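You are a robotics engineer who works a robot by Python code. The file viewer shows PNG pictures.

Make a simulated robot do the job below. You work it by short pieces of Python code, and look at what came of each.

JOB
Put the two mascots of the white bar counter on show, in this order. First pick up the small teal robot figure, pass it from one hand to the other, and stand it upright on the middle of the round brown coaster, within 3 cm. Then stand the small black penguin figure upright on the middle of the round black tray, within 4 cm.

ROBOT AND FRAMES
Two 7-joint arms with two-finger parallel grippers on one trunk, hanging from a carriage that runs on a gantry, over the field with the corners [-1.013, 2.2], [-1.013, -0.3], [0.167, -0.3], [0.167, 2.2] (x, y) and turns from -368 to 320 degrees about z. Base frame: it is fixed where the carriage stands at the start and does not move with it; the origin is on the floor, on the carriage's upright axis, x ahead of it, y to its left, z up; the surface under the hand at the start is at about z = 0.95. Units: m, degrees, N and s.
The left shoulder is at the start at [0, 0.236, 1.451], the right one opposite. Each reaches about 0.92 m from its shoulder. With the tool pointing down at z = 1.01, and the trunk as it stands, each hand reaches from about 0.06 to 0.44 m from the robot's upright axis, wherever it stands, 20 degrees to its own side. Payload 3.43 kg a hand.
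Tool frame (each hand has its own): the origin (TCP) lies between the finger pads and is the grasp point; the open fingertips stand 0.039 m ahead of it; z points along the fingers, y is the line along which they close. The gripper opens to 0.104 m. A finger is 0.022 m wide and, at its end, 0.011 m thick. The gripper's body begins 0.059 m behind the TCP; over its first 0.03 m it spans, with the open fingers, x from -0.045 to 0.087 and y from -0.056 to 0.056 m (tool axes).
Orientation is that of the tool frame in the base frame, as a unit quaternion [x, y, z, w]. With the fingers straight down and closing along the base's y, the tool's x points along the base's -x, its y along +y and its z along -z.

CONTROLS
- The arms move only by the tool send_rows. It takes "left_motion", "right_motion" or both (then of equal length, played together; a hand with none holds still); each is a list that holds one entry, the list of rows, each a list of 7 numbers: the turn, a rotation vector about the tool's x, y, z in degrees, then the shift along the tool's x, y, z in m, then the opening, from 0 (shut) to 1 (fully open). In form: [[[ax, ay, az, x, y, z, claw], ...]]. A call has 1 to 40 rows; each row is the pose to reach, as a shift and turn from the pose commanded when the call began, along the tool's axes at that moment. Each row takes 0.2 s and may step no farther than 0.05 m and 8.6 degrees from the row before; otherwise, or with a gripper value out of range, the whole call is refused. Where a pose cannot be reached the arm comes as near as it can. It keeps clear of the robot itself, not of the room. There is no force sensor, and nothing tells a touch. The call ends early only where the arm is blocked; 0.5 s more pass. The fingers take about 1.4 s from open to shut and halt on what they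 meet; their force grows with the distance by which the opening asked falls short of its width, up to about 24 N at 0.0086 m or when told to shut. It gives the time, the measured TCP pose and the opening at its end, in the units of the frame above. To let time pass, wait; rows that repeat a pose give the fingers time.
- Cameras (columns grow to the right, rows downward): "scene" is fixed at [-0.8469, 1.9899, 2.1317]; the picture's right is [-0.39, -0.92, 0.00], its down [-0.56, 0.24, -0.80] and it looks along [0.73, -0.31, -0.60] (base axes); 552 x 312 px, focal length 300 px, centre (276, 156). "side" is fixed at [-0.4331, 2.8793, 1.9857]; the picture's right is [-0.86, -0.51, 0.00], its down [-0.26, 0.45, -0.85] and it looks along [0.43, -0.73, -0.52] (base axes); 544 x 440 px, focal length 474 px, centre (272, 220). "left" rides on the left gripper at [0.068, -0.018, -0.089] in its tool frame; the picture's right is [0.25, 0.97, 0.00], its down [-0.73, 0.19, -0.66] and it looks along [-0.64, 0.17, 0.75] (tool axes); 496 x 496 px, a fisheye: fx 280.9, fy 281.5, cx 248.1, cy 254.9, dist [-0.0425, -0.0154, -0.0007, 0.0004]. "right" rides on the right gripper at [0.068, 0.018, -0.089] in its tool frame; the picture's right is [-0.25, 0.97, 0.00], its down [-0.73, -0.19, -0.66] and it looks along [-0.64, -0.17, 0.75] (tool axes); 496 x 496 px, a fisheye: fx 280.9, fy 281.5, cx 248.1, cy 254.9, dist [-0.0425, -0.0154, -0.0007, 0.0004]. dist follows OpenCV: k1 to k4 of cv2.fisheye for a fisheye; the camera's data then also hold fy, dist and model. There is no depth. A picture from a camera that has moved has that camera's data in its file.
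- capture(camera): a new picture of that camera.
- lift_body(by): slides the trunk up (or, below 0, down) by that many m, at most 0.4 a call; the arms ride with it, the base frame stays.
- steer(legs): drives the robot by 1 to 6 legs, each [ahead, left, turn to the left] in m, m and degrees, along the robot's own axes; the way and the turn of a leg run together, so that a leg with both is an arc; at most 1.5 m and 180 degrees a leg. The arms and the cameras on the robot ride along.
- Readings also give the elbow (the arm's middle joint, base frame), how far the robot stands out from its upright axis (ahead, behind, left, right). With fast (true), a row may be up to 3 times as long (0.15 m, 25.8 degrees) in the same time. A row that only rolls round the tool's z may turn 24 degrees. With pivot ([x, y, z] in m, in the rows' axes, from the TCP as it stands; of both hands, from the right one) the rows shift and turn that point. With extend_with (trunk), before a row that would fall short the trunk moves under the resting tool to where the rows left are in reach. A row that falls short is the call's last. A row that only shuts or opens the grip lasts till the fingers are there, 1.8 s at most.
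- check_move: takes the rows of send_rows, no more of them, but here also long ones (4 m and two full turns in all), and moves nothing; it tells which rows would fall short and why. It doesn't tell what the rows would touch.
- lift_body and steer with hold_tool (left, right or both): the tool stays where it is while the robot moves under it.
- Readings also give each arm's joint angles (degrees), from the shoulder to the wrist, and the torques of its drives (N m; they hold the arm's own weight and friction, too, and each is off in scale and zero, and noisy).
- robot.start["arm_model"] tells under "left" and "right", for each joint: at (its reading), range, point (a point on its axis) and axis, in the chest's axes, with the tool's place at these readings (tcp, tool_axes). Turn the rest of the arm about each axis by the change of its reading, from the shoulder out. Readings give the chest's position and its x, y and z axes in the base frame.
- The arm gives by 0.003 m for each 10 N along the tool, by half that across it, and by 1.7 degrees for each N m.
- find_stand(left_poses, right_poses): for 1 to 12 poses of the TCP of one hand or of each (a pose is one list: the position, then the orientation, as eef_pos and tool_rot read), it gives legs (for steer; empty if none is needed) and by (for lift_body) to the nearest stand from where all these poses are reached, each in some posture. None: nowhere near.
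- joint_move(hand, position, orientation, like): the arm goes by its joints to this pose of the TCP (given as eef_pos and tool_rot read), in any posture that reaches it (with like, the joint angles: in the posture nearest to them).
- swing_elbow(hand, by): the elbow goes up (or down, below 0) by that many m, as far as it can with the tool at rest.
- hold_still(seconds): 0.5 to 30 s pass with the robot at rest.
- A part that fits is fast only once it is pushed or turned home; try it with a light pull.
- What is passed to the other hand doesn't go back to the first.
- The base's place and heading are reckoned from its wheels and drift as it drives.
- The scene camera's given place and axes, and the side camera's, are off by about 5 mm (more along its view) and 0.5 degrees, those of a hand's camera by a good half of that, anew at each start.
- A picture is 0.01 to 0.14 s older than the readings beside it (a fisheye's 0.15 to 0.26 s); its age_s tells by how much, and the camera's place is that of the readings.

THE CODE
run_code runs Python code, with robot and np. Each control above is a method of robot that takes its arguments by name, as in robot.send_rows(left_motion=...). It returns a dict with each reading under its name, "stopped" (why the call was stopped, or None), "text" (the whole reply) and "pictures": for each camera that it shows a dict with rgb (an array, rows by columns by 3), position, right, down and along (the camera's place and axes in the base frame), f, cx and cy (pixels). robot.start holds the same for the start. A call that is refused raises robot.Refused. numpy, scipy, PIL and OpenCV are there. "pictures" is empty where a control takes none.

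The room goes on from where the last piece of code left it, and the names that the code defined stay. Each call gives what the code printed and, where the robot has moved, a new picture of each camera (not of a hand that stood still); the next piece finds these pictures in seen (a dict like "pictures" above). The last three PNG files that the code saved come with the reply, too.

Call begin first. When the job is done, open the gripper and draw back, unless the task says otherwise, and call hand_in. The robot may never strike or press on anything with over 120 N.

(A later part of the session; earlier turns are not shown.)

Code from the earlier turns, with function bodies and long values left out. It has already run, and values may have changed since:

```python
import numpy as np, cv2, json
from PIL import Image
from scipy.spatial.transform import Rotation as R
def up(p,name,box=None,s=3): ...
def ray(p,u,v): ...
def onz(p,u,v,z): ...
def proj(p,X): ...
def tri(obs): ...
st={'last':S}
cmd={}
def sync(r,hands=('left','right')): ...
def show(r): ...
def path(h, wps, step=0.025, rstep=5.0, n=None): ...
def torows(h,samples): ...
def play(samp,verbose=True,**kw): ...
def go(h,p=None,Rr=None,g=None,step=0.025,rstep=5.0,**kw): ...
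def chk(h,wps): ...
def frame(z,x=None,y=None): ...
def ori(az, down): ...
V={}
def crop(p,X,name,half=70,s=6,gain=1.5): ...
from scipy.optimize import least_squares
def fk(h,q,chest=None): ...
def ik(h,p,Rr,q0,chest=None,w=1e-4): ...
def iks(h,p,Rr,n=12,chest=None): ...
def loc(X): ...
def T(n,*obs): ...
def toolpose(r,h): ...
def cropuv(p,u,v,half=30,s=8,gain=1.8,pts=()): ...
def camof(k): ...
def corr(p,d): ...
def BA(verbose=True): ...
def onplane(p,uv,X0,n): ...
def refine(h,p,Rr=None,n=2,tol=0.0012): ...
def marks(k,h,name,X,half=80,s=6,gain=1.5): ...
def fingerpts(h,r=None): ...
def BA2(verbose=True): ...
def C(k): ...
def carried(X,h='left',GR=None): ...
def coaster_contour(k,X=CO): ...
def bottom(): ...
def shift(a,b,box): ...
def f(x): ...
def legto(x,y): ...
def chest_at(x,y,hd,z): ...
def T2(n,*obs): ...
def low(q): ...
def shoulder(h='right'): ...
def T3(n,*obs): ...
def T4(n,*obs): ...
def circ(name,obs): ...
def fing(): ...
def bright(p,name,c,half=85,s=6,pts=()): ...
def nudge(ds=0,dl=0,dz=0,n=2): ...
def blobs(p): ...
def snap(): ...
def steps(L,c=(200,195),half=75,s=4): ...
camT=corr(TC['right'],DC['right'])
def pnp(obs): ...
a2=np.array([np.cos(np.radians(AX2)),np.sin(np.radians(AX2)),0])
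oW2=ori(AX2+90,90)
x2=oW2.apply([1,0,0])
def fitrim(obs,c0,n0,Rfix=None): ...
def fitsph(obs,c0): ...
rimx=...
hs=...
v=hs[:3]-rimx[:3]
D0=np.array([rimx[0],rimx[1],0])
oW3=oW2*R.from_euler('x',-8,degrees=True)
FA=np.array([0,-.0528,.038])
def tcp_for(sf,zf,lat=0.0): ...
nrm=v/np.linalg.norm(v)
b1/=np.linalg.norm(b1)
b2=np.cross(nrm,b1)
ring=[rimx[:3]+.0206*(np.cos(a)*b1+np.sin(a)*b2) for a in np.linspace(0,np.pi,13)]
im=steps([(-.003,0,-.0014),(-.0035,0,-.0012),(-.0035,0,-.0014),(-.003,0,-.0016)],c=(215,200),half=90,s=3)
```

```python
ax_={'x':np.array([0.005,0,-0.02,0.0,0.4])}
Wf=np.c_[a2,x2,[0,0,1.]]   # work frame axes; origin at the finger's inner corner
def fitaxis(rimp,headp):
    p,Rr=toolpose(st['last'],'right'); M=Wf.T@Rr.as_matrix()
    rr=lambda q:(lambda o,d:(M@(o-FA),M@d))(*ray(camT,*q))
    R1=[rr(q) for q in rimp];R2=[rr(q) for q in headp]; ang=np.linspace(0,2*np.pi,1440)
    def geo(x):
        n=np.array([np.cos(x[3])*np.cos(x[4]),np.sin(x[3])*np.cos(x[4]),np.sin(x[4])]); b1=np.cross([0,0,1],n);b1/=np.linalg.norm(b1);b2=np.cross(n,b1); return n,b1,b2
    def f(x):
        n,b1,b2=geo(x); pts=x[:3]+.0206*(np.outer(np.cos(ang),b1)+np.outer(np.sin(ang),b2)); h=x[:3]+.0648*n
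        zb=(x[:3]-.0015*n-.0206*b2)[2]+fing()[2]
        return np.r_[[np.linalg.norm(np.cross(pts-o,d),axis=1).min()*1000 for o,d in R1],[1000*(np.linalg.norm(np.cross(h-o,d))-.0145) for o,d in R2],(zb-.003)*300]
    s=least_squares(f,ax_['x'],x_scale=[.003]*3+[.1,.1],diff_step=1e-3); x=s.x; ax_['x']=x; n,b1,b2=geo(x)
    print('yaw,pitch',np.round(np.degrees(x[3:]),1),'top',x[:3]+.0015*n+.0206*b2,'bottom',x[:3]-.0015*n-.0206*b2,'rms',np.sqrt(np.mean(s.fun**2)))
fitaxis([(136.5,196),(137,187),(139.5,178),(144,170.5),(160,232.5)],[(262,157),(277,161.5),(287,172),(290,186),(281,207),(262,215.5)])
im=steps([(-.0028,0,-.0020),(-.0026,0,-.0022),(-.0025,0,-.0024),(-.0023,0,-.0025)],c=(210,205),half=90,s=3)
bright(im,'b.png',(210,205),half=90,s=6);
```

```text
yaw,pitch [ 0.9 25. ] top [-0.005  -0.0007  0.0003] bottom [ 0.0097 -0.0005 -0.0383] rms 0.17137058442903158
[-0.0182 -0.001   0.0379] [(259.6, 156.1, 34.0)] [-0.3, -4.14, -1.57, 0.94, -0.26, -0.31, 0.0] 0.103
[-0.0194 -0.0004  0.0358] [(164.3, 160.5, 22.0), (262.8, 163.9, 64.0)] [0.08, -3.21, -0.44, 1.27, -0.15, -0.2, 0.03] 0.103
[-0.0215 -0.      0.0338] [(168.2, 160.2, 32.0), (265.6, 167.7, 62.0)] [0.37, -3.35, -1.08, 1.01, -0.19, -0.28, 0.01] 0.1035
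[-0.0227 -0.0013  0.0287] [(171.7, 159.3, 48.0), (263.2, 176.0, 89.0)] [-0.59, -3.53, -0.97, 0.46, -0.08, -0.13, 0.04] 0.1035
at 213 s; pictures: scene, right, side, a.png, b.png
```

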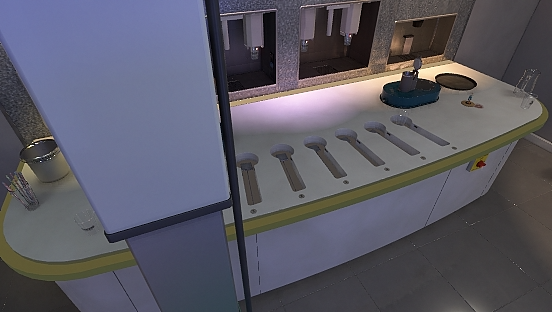

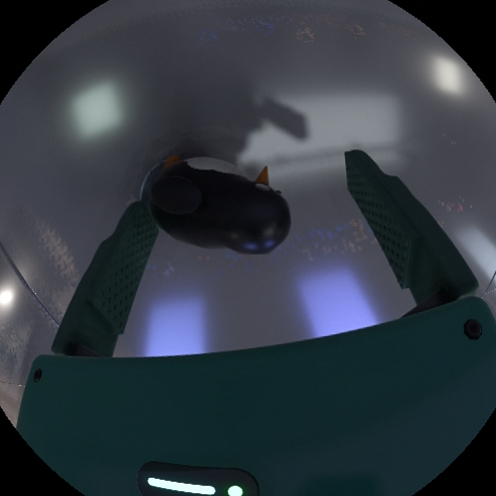

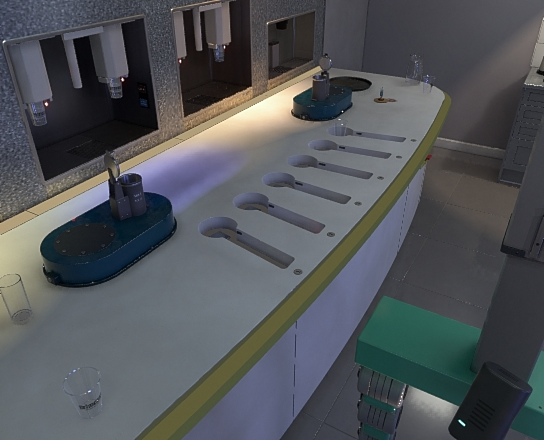

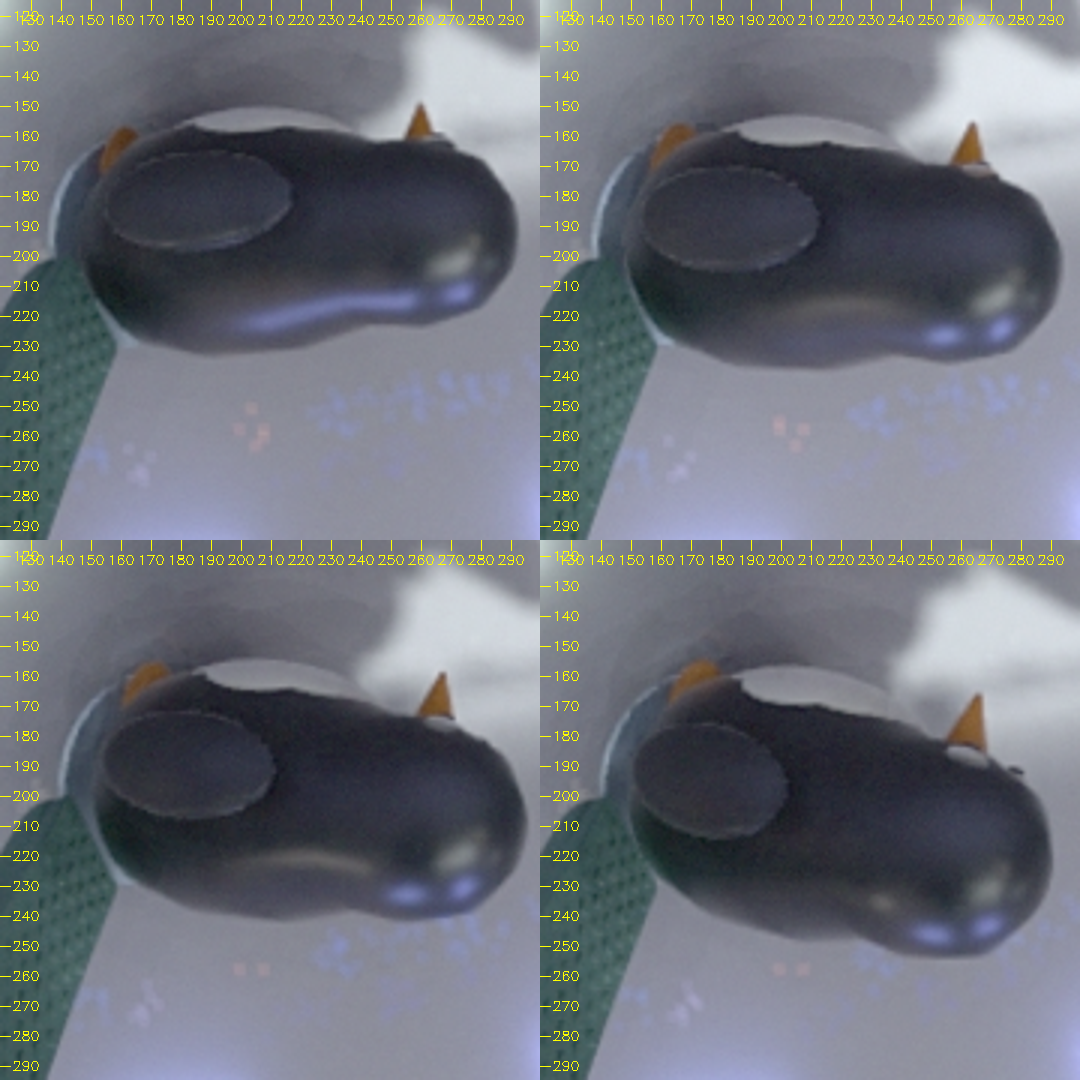

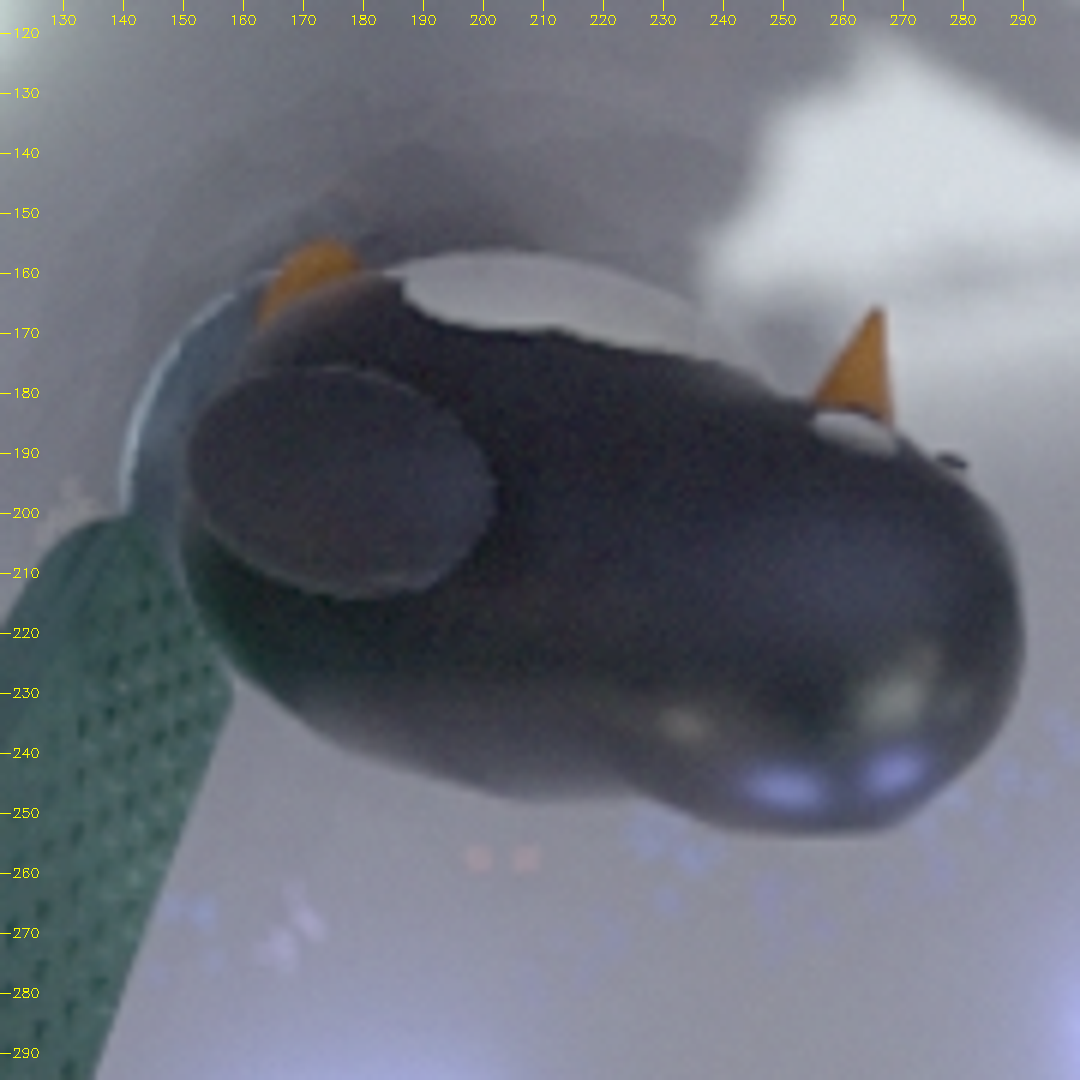

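```python
ax_['x']=np.array([0.012,0,-0.015,0.0,0.85])
fitaxis([(140.7,197),(141.7,188),(145,178.5),(150.5,170),(158,163.7)],[(266,186),(281,196),(288,207),(290.3,222),(282,241),(265,253),(243,253)])
print(cmd['right']['p']-np.array(st['last']['right_eef_pos']),st['last']['right_joint angles'], (cmd['right']['p']+oW3.apply(FA))[2])
im=steps([(-.0015,0,-.002),(-.0013,0,-.002)],c=(200,215),half=90,s=3)
bright(im,'b.png',(200,215),half=90,s=6); print(st['last']['right_joint angles'])
```

```text
yaw,pitch [-0.1 51.7] top [-0.0024  0.0018  0.0009] bottom [ 0.0281  0.0017 -0.027 ] rms 0.177570980589928
[ 0.0001 -0.0008  0.0017] [-2.9, -9.1, -15.5, 33.3, 4.0, -19.2, -86.8] 0.030278526342871134
[-0.0242 -0.0006  0.0287] [(172.2, 159.4, 42.0), (261.4, 178.5, 106.0)] [0.2, -2.82, -1.05, 0.95, -0.15, -0.23, 0.04] 0.1035
[-0.0255 -0.001   0.0273] [(174.4, 159.1, 57.0), (262.5, 179.8, 112.0)] [-0.15, -2.57, -0.49, 0.69, -0.2, -0.24, -0.03] 0.1035
[-1.4, -6.7, -15.6, 29.3, 2.6, -17.4, -87.8]
at 214 s; pictures: scene, side, a.png, b.png
```

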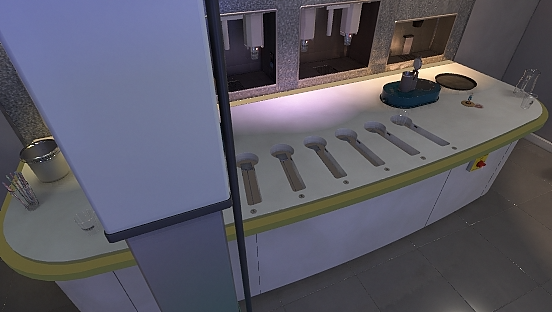

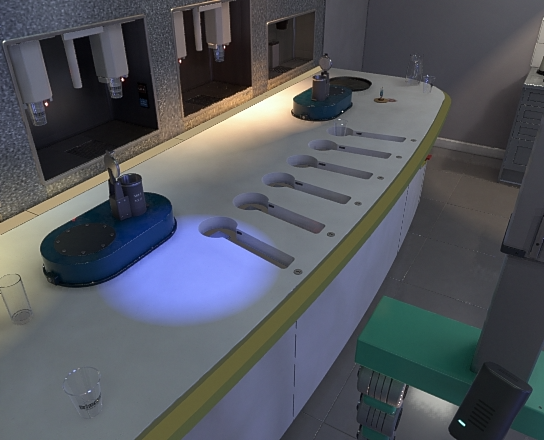

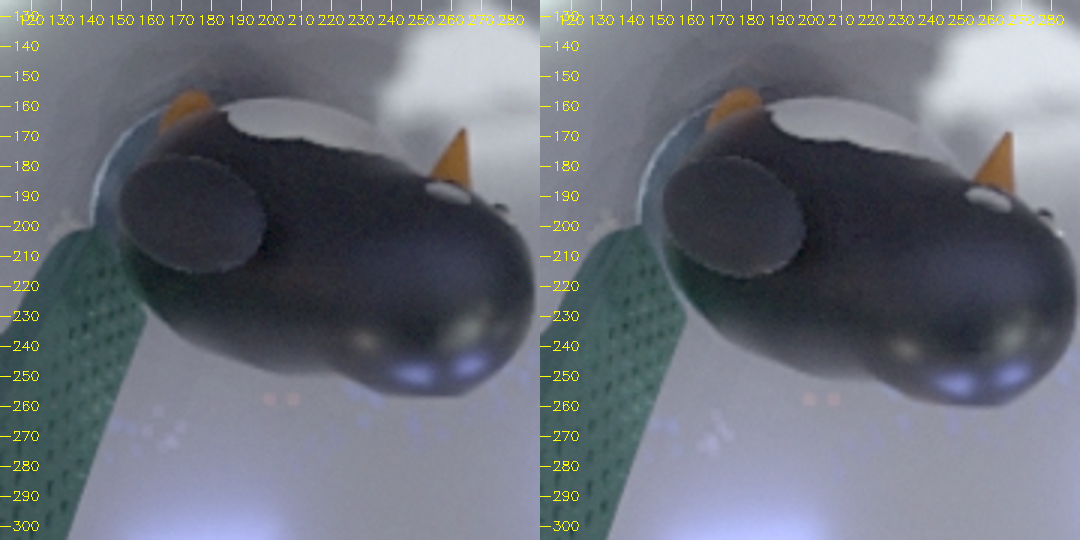

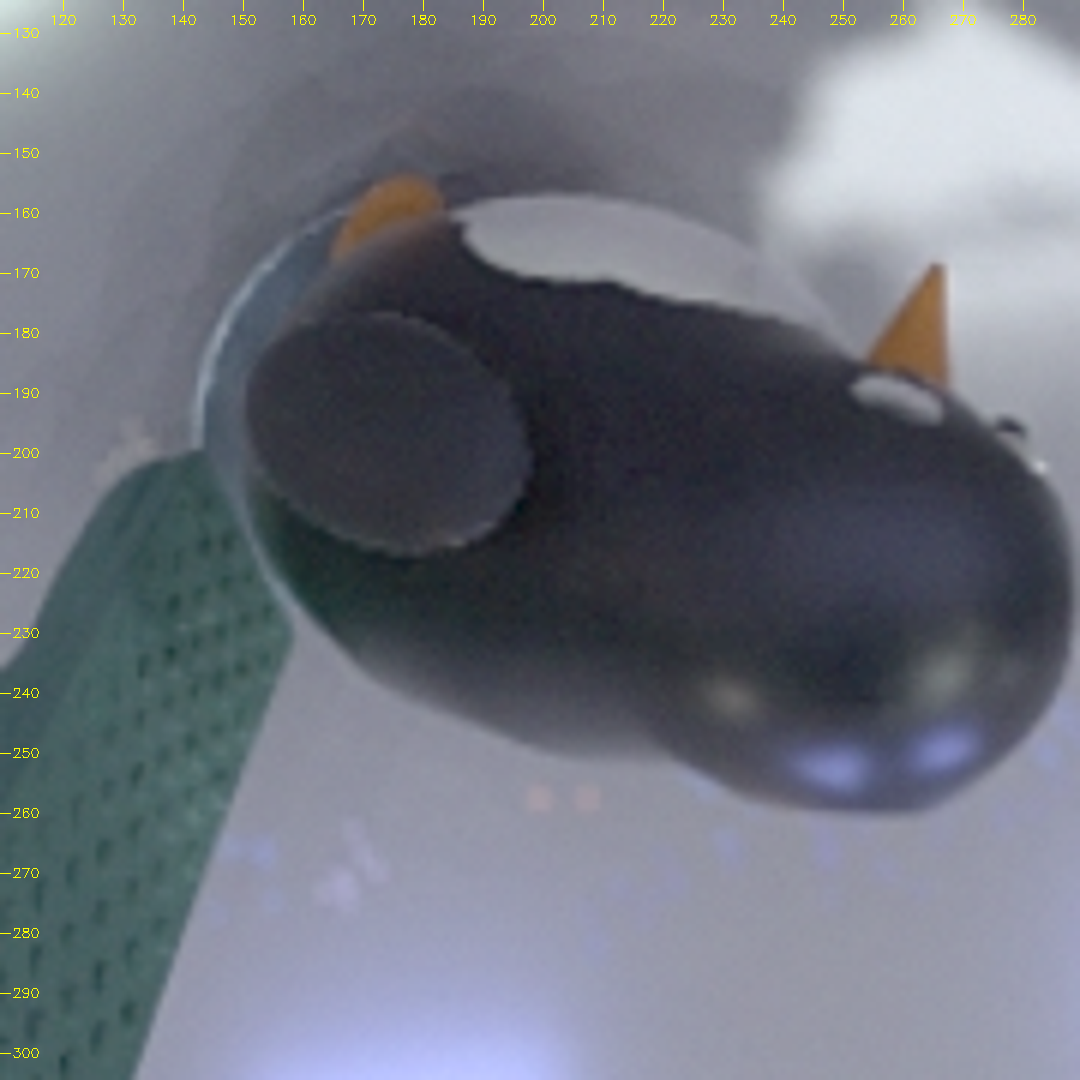

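```python
ax_['x']=np.array([0.014,0,-0.013,0.0,0.95])
fitaxis([(142.8,197),(143.7,188),(147,179),(152.5,170),(161,162)],[(266,191),(279,199.5),(286,210),(288.3,226),(281,245),(263,259.5),(240,258)])
for z in(-.001,-.002,-.003): print(z,chk('right',[(cmd['right']['p']+[0,0,z],oW3)]))
im=steps([(.0008,0,-.0015)],c=(200,215),half=90,s=6); print(st['last']['right_joint angles'])
```

```text
yaw,pitch [-0.6 55.8] top [-0.0011  0.0022  0.0002] bottom [ 0.0312  0.0019 -0.0255] rms 0.2032538857050329
-0.001 every row is in reach
-0.002 every row is in reach
-0.003 every row is in reach
[-0.0251 -0.0013  0.0263] [(176.3, 158.8, 61.0), (262.3, 182.0, 125.0)] [-0.02, -2.63, -0.75, 0.74, -0.03, -0.08, 0.07] 0.1035
[-2.9, -6.6, -15.5, 29.1, 3.3, -17.3, -87.2]
at 215 s; pictures: scene, side
```

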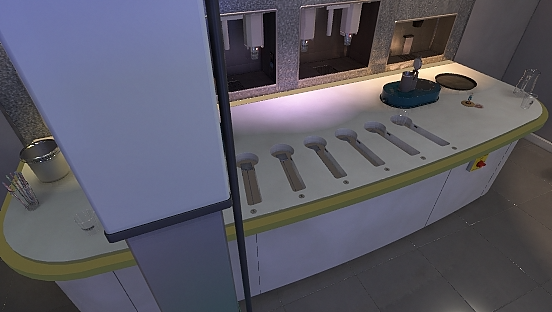

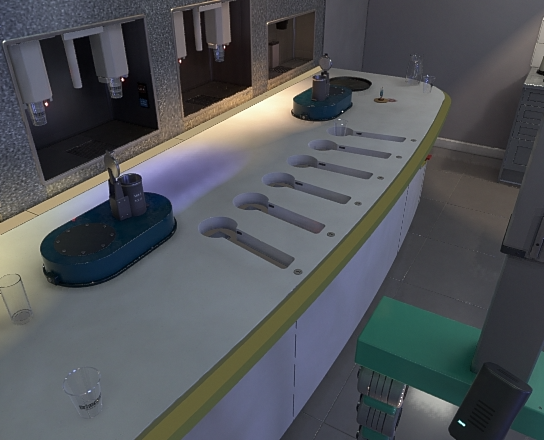

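```python
bright(im,'b.png',(200,215),half=90,s=6); print((cmd['right']['p']+oW3.apply(FA))[2]); show(st['last'])
q=st['last']['right_joint angles']; a,b,pp=fk('right',q); print(np.linalg.norm(pp[5]-pp[1]),pp[5]-pp[1])
```

```text
0.02477852634287113
left [-0.648, 2.3682, 0.8125] [0.77, 0.283, 0.537, -0.196] w 0.1037 q [18.7, -66.1, 64.1, 117.6, 91.5, -96.7, 151.2] elbow [-0.6884, 1.9005, 0.7597]
right [-0.2495, 1.9447, 0.0713] [0.996, 0.047, 0.003, 0.07] w 0.1035 q [-2.9, -6.6, -15.5, 29.1, 3.3, -17.3, -87.2] elbow [-0.2518, 1.9658, 0.6641]
t 215.0 base [-0.4897, 2.01, 89.9] chest [-0.4896, 2.0116, 0.987] stopped None
0.7037661412218775 [ 0.0018 -0.0357 -0.7029]
at 215 s; pictures: b.png
```

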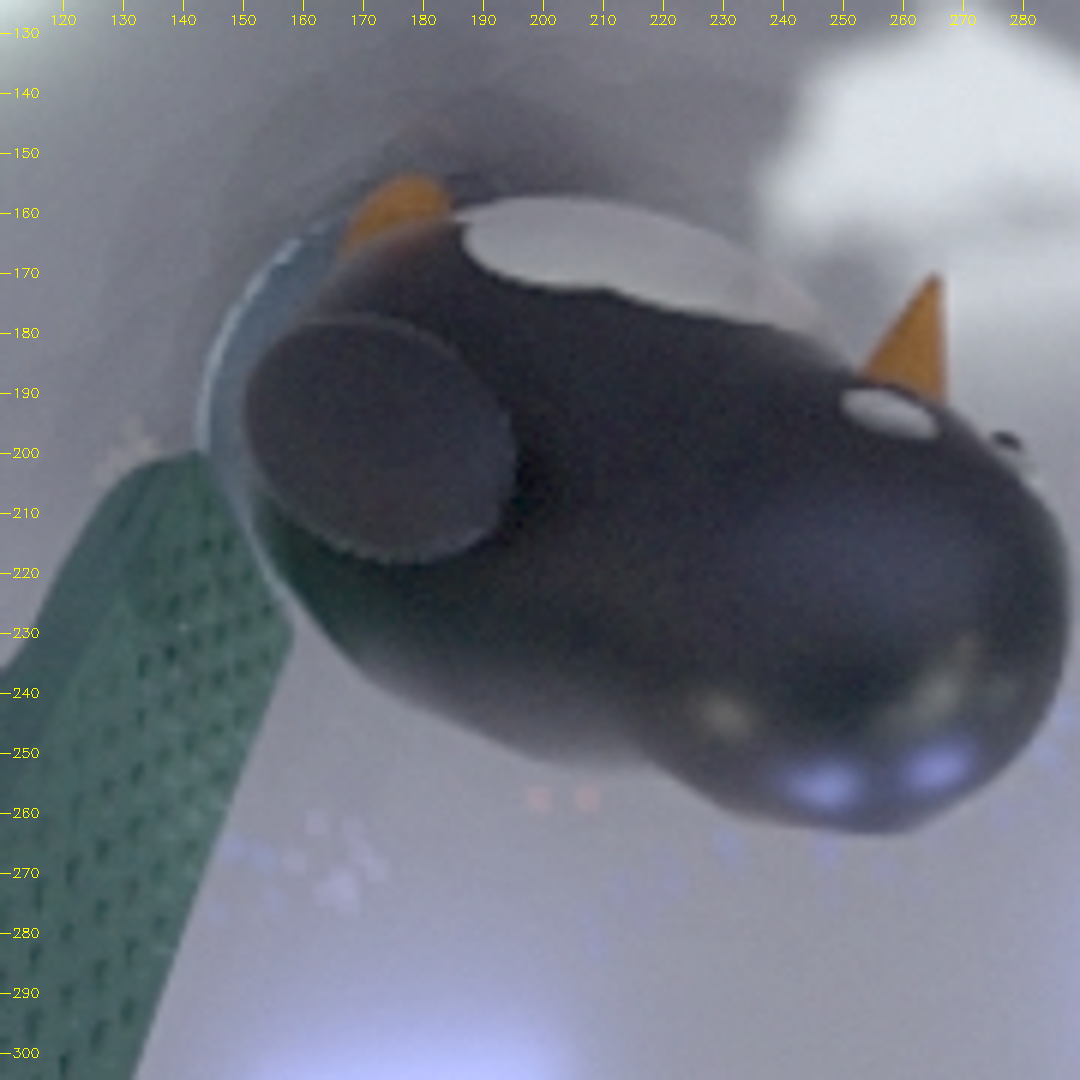

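```python
r=nudge(0,0,-.003,n=1); im=snap(); print(fing(),r['right_joint angles'])
bright(im,'b.png',(190,225),half=100,s=5);
```

```text
[-0.0265 -0.0014  0.023 ] [-1.7, -3.0, -16.4, 23.6, 1.5, -14.1, -88.2]
at 216 s; pictures: scene, side, b.png
```

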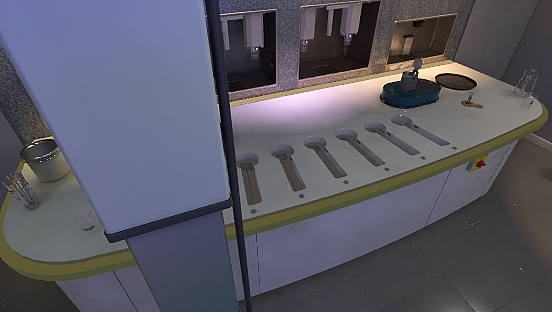

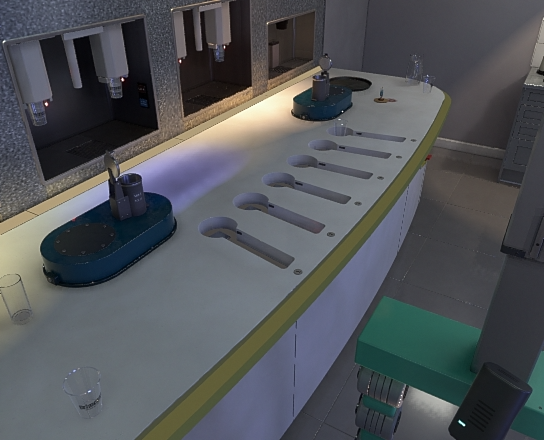

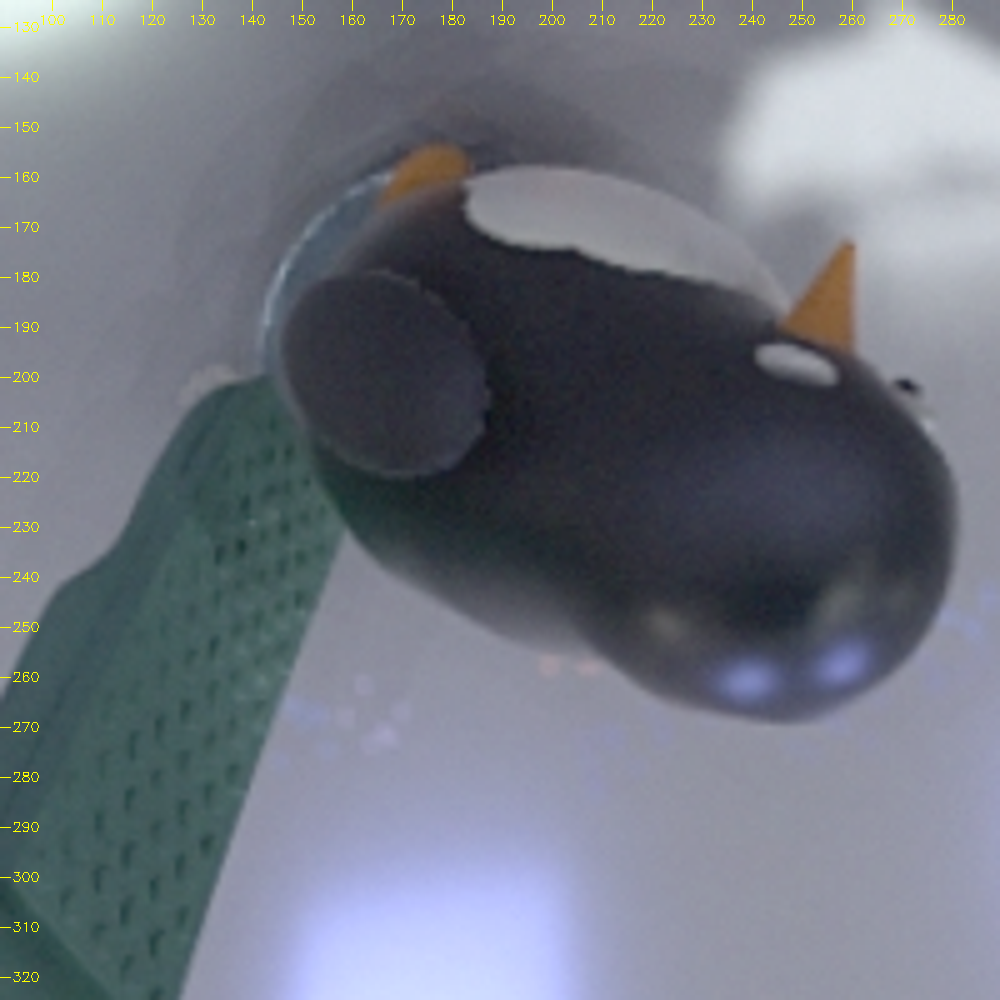

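```python
ax_['x']=np.array([0.014,0,-0.012,0.0,1.05])
fitaxis([(142.3,195),(143.3,187),(146.7,178),(152.5,169),(161,161.7)],[(259,195),(272,205),(279,217),(281.3,230),(274,252),(252,268),(226,265)])
r=robot.hold_still(seconds=0.5); st['last']=r; im2=snap()
q=r['right_joint angles']; a,b,pp=fk('right',q); print(np.linalg.norm(pp[5]-pp[1]),pp[5]-pp[1],fing())
Image.fromarray(np.hstack([bright(im,None,(200,215),half=85,s=3),bright(im2,None,(200,215),half=85,s=3)])).save('a.png')
bright(im2,'b.png',(160,205),half=40,s=12);
```

```text
yaw,pitch [ 3.  61.3] top [-0.0008  0.0021  0.0015] bottom [ 0.0338  0.0039 -0.0209] rms 0.12455515547859343
0.705659685368145 [ 0.001  -0.0364 -0.7047] [-0.0268 -0.0012  0.023 ]
at 217 s; pictures: scene, side, a.png, b.png
```

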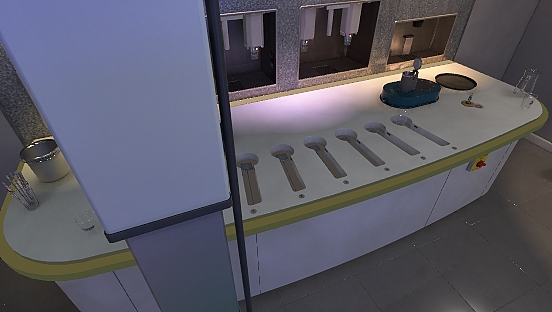

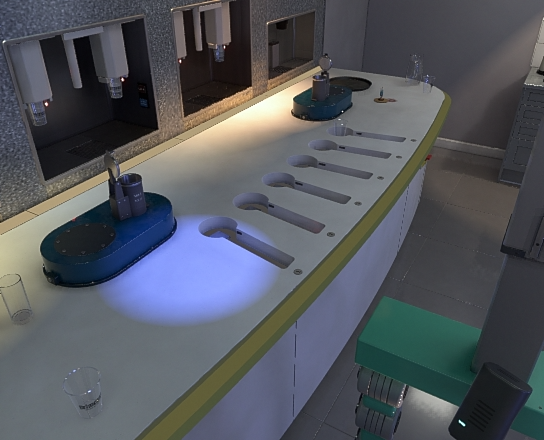

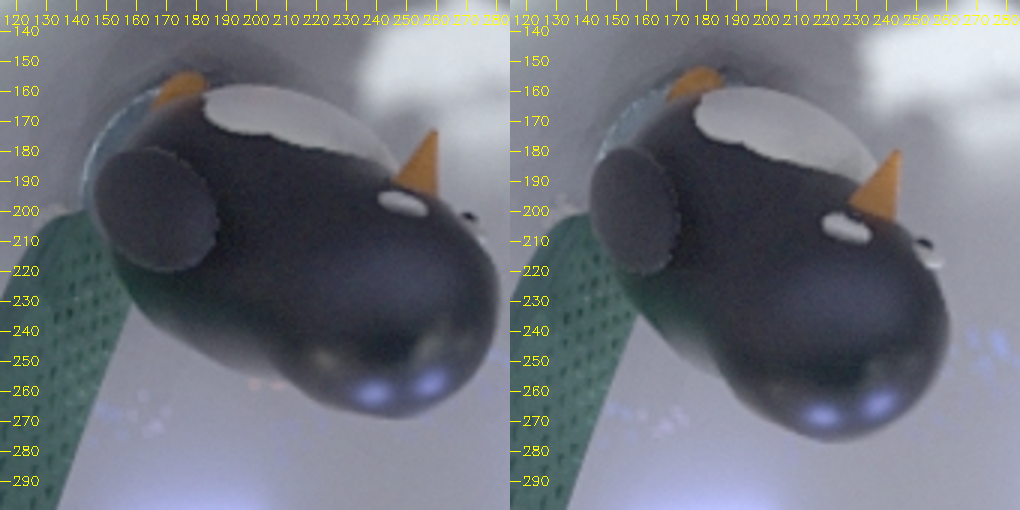

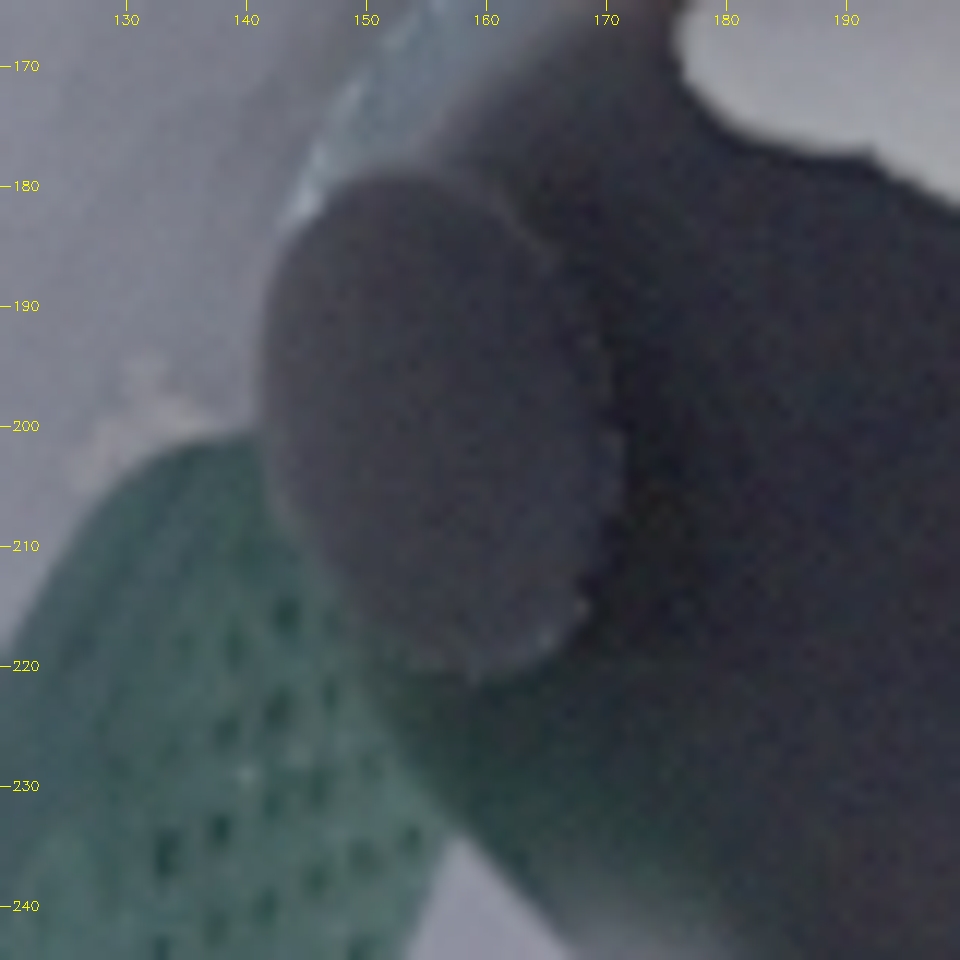

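```python
r=nudge(-0.004,0,0.003,n=3)
r=nudge(-0.010,0,0.003,n=8); im=snap(); print(fing())
r=nudge(-0.008,0,0.004,n=5); r=robot.hold_still(seconds=1); st['last']=r; im2=snap(); print(fing()); show(r)
Image.fromarray(np.hstack([bright(im,None,(190,225),half=95,s=3),bright(im2,None,(190,225),half=95,s=3)])).save('a.png')
V['ru1']=im2
```

```text
[-0.0399 -0.0021  0.0286]
[-0.0457 -0.0006  0.0304]
left [-0.648, 2.3681, 0.8123] [0.771, 0.283, 0.536, -0.195] w 0.1037 q [18.7, -66.1, 64.0, 117.6, 91.5, -96.7, 151.1] elbow [-0.6884, 1.9005, 0.7597]
right [-0.2508, 1.9653, 0.0754] [0.997, 0.046, 0.003, 0.07] w 0.1035 q [-1.7, -7.9, -17.9, 38.1, 4.7, -23.5, -86.6] elbow [-0.2499, 1.955, 0.6654]
t 222.4 base [-0.4897, 2.01, 89.9] chest [-0.4896, 2.0115, 0.9873] stopped None
at 222 s; pictures: scene, right, side, a.png
```

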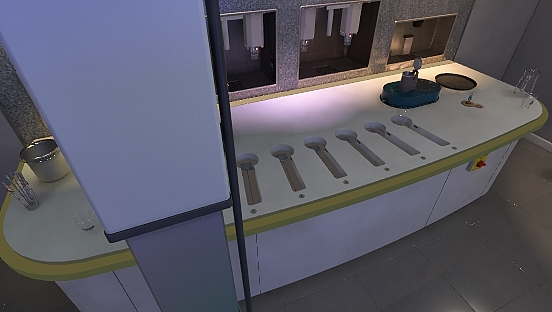

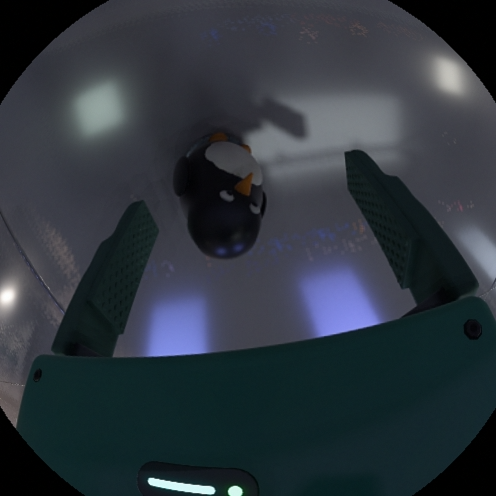

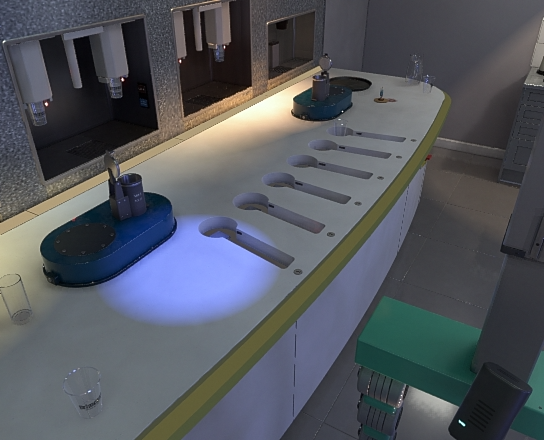

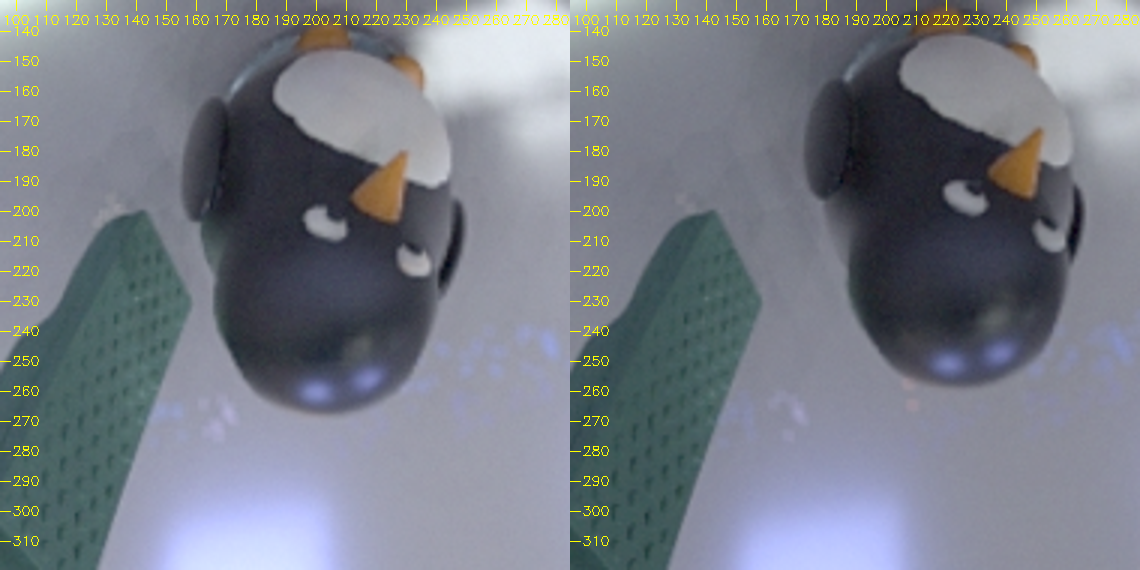

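```python
r=nudge(0.003,0,0.065,n=10)
r=go('right',cmd['right']['p']+0.02*a2,oW2,step=0.005,rstep=2)
V['ru2']=snap()
bright(V['ru1'],'a.png',(222,195),half=75,s=7);
bright(V['ru2'],'b.png',proj(C('ru2'),D0-0.015*a2+[0,0,.05]),half=65,s=8);
```

```text
left [-0.6477, 2.368, 0.8123] [0.77, 0.283, 0.537, -0.196] w 0.1037 q [18.7, -66.1, 64.0, 117.6, 91.5, -96.7, 151.2] elbow [-0.6884, 1.9005, 0.7597]
right [-0.2497, 1.9445, 0.1431] [0.999, 0.046, 0.0, -0.001] w 0.1035 q [-3.6, -33.1, -16.0, 72.9, 7.1, -27.6, -84.9] elbow [-0.2427, 1.8256, 0.7171]
t 226.7 base [-0.4896, 2.01, 89.9] chest [-0.4893, 2.0114, 0.9873] stopped None
at 227 s; pictures: scene, right, side, a.png, b.png
```

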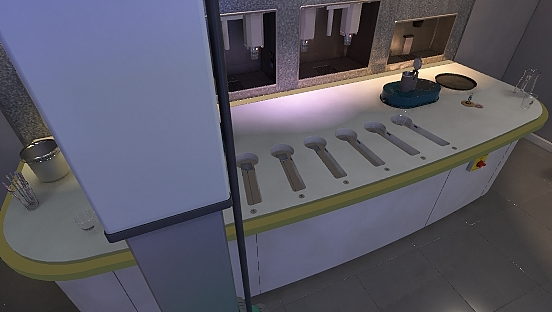

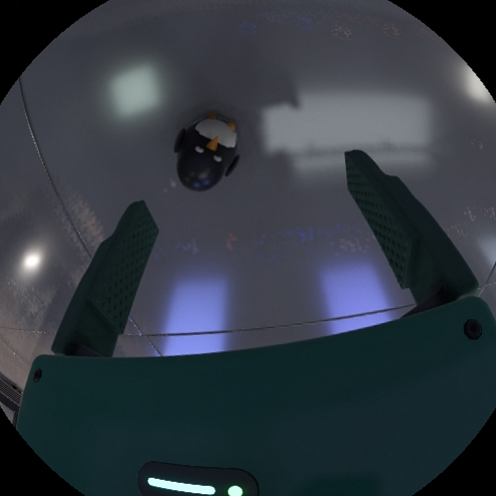

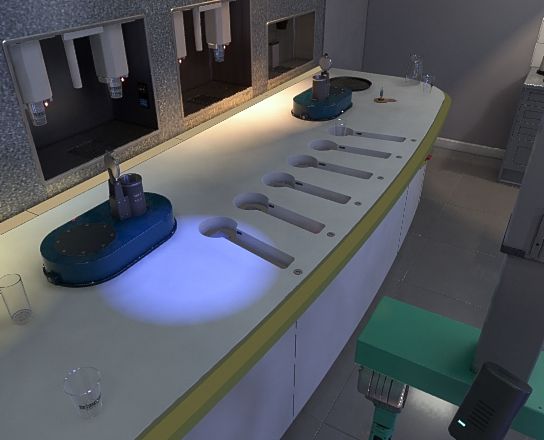

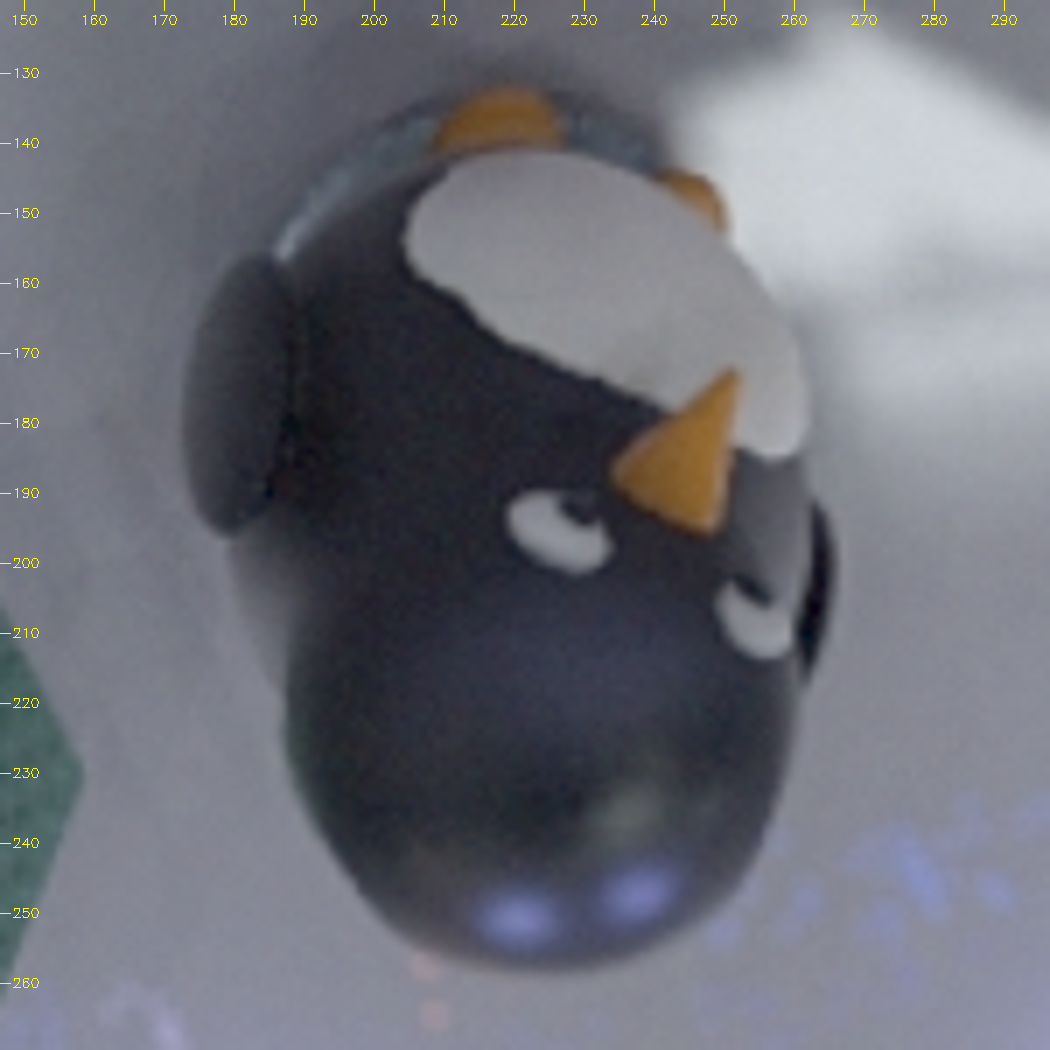

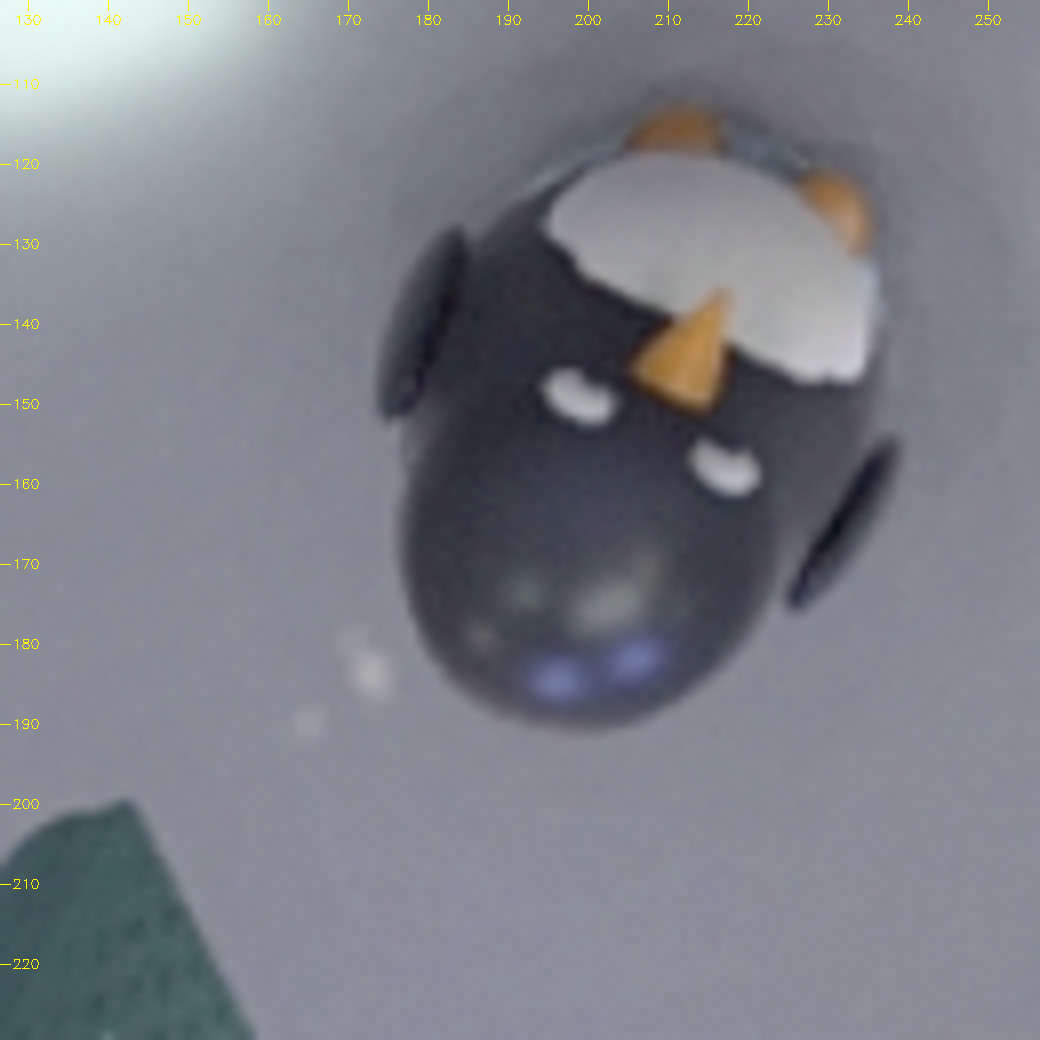

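```python
hs=fitsph({'ru1':[(187.5,222),(191,237),(201,251),(222,258.3),(243,253),(256,238),(260,220)],'ru2':[(176.6,167),(180,180),(188,188),(200,191),(212,187),(221,177),(223.4,167)]},D0-0.015*a2+[0,0,.068])
bk=T3('beak',('ru1',(251.5,172.3)),('ru2',(217.3,135.7)))
eA=T3('eyeA',('ru1',(226.5,195.3)),('ru2',(199,149))); eB=T3('eyeB',('ru1',(254.5,208)),('ru2',(217.3,158)))
wA=onz(C('ru2'),179.5,140,.037); wB=onz(C('ru2'),232,165,.037); print(wA,wB,(wA+wB)/2)
azs=[np.degrees(np.arctan2(*(bk-hs[:3])[1::-1])),np.degrees(np.arctan2(*(eA-eB)[1::-1]))-90,np.degrees(np.arctan2(*(wA-wB)[1::-1]))-90]; print(azs)
print(shoulder())
```

```text
sphere [-0.2478  1.973   0.0659  0.0151] rms 0.11420680893365721
beak [-0.2294  1.9578  0.0634] [0.0003 0.0003]
eyeA [-0.2336  1.9693  0.0704] [0.0003 0.0003]
eyeB [-0.2418  1.9597  0.0702] [0.0003 0.0003]
[-0.234   1.9898  0.037 ] [-0.2617  1.9562  0.037 ] [-0.2479  1.973   0.037 ]
[np.float64(-39.44815554219228), np.float64(-40.47629662955251), np.float64(-39.564355280550224)]
[-0.2534  2.0112  0.9873]
at 227 s; pictures: none, as the robot has not moved
```

```python
HC=hs[:3].copy(); oG=ori(-39.7,90)
r=go('right',np.r_[HC[:2],0.125],oG,g=0.46,step=0.008,rstep=4,verbose=False)
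r=go('right',np.r_[HC[:2],0.10],oG,step=0.005,verbose=False); refine('right',np.r_[HC[:2],0.10])
r=play({'right':path('right',[(cmd['right']['p']+[0,0,-0.0165],None,None)],n=5)})
V['ru3']=snap(); p,Rr=toolpose(r,'right'); print(Rr.inv().apply(HC-p))
bright(V['ru3'],'a.png',(240,195),half=85,s=6,pts=[proj(camT,[0,y,0.0175]) for y in(-.0151,0,.0151)]+[proj(C('ru3'),X) for X in(bk,eA,eB)]);
```

```text
right err [ 0.0008 -0.     -0.0005]
left [-0.6481, 2.3679, 0.8123] [0.77, 0.283, 0.537, -0.196] w 0.1037 q [18.7, -66.1, 64.0, 117.6, 91.5, -96.7, 151.2] elbow [-0.6884, 1.9005, 0.7597]
right [-0.2474, 1.9726, 0.0842] [0.94, -0.34, 0.0, -0.001] w 0.0478 q [-9.7, -14.7, -17.2, 46.1, 4.1, -16.2, -36.5] elbow [-0.2379, 1.9167, 0.6737]
t 233.4 base [-0.4897, 2.01, 89.9] chest [-0.4896, 2.0112, 0.9873] stopped None
[-0.0006  0.      0.0183]
at 233 s; pictures: scene, right, side, a.png
```

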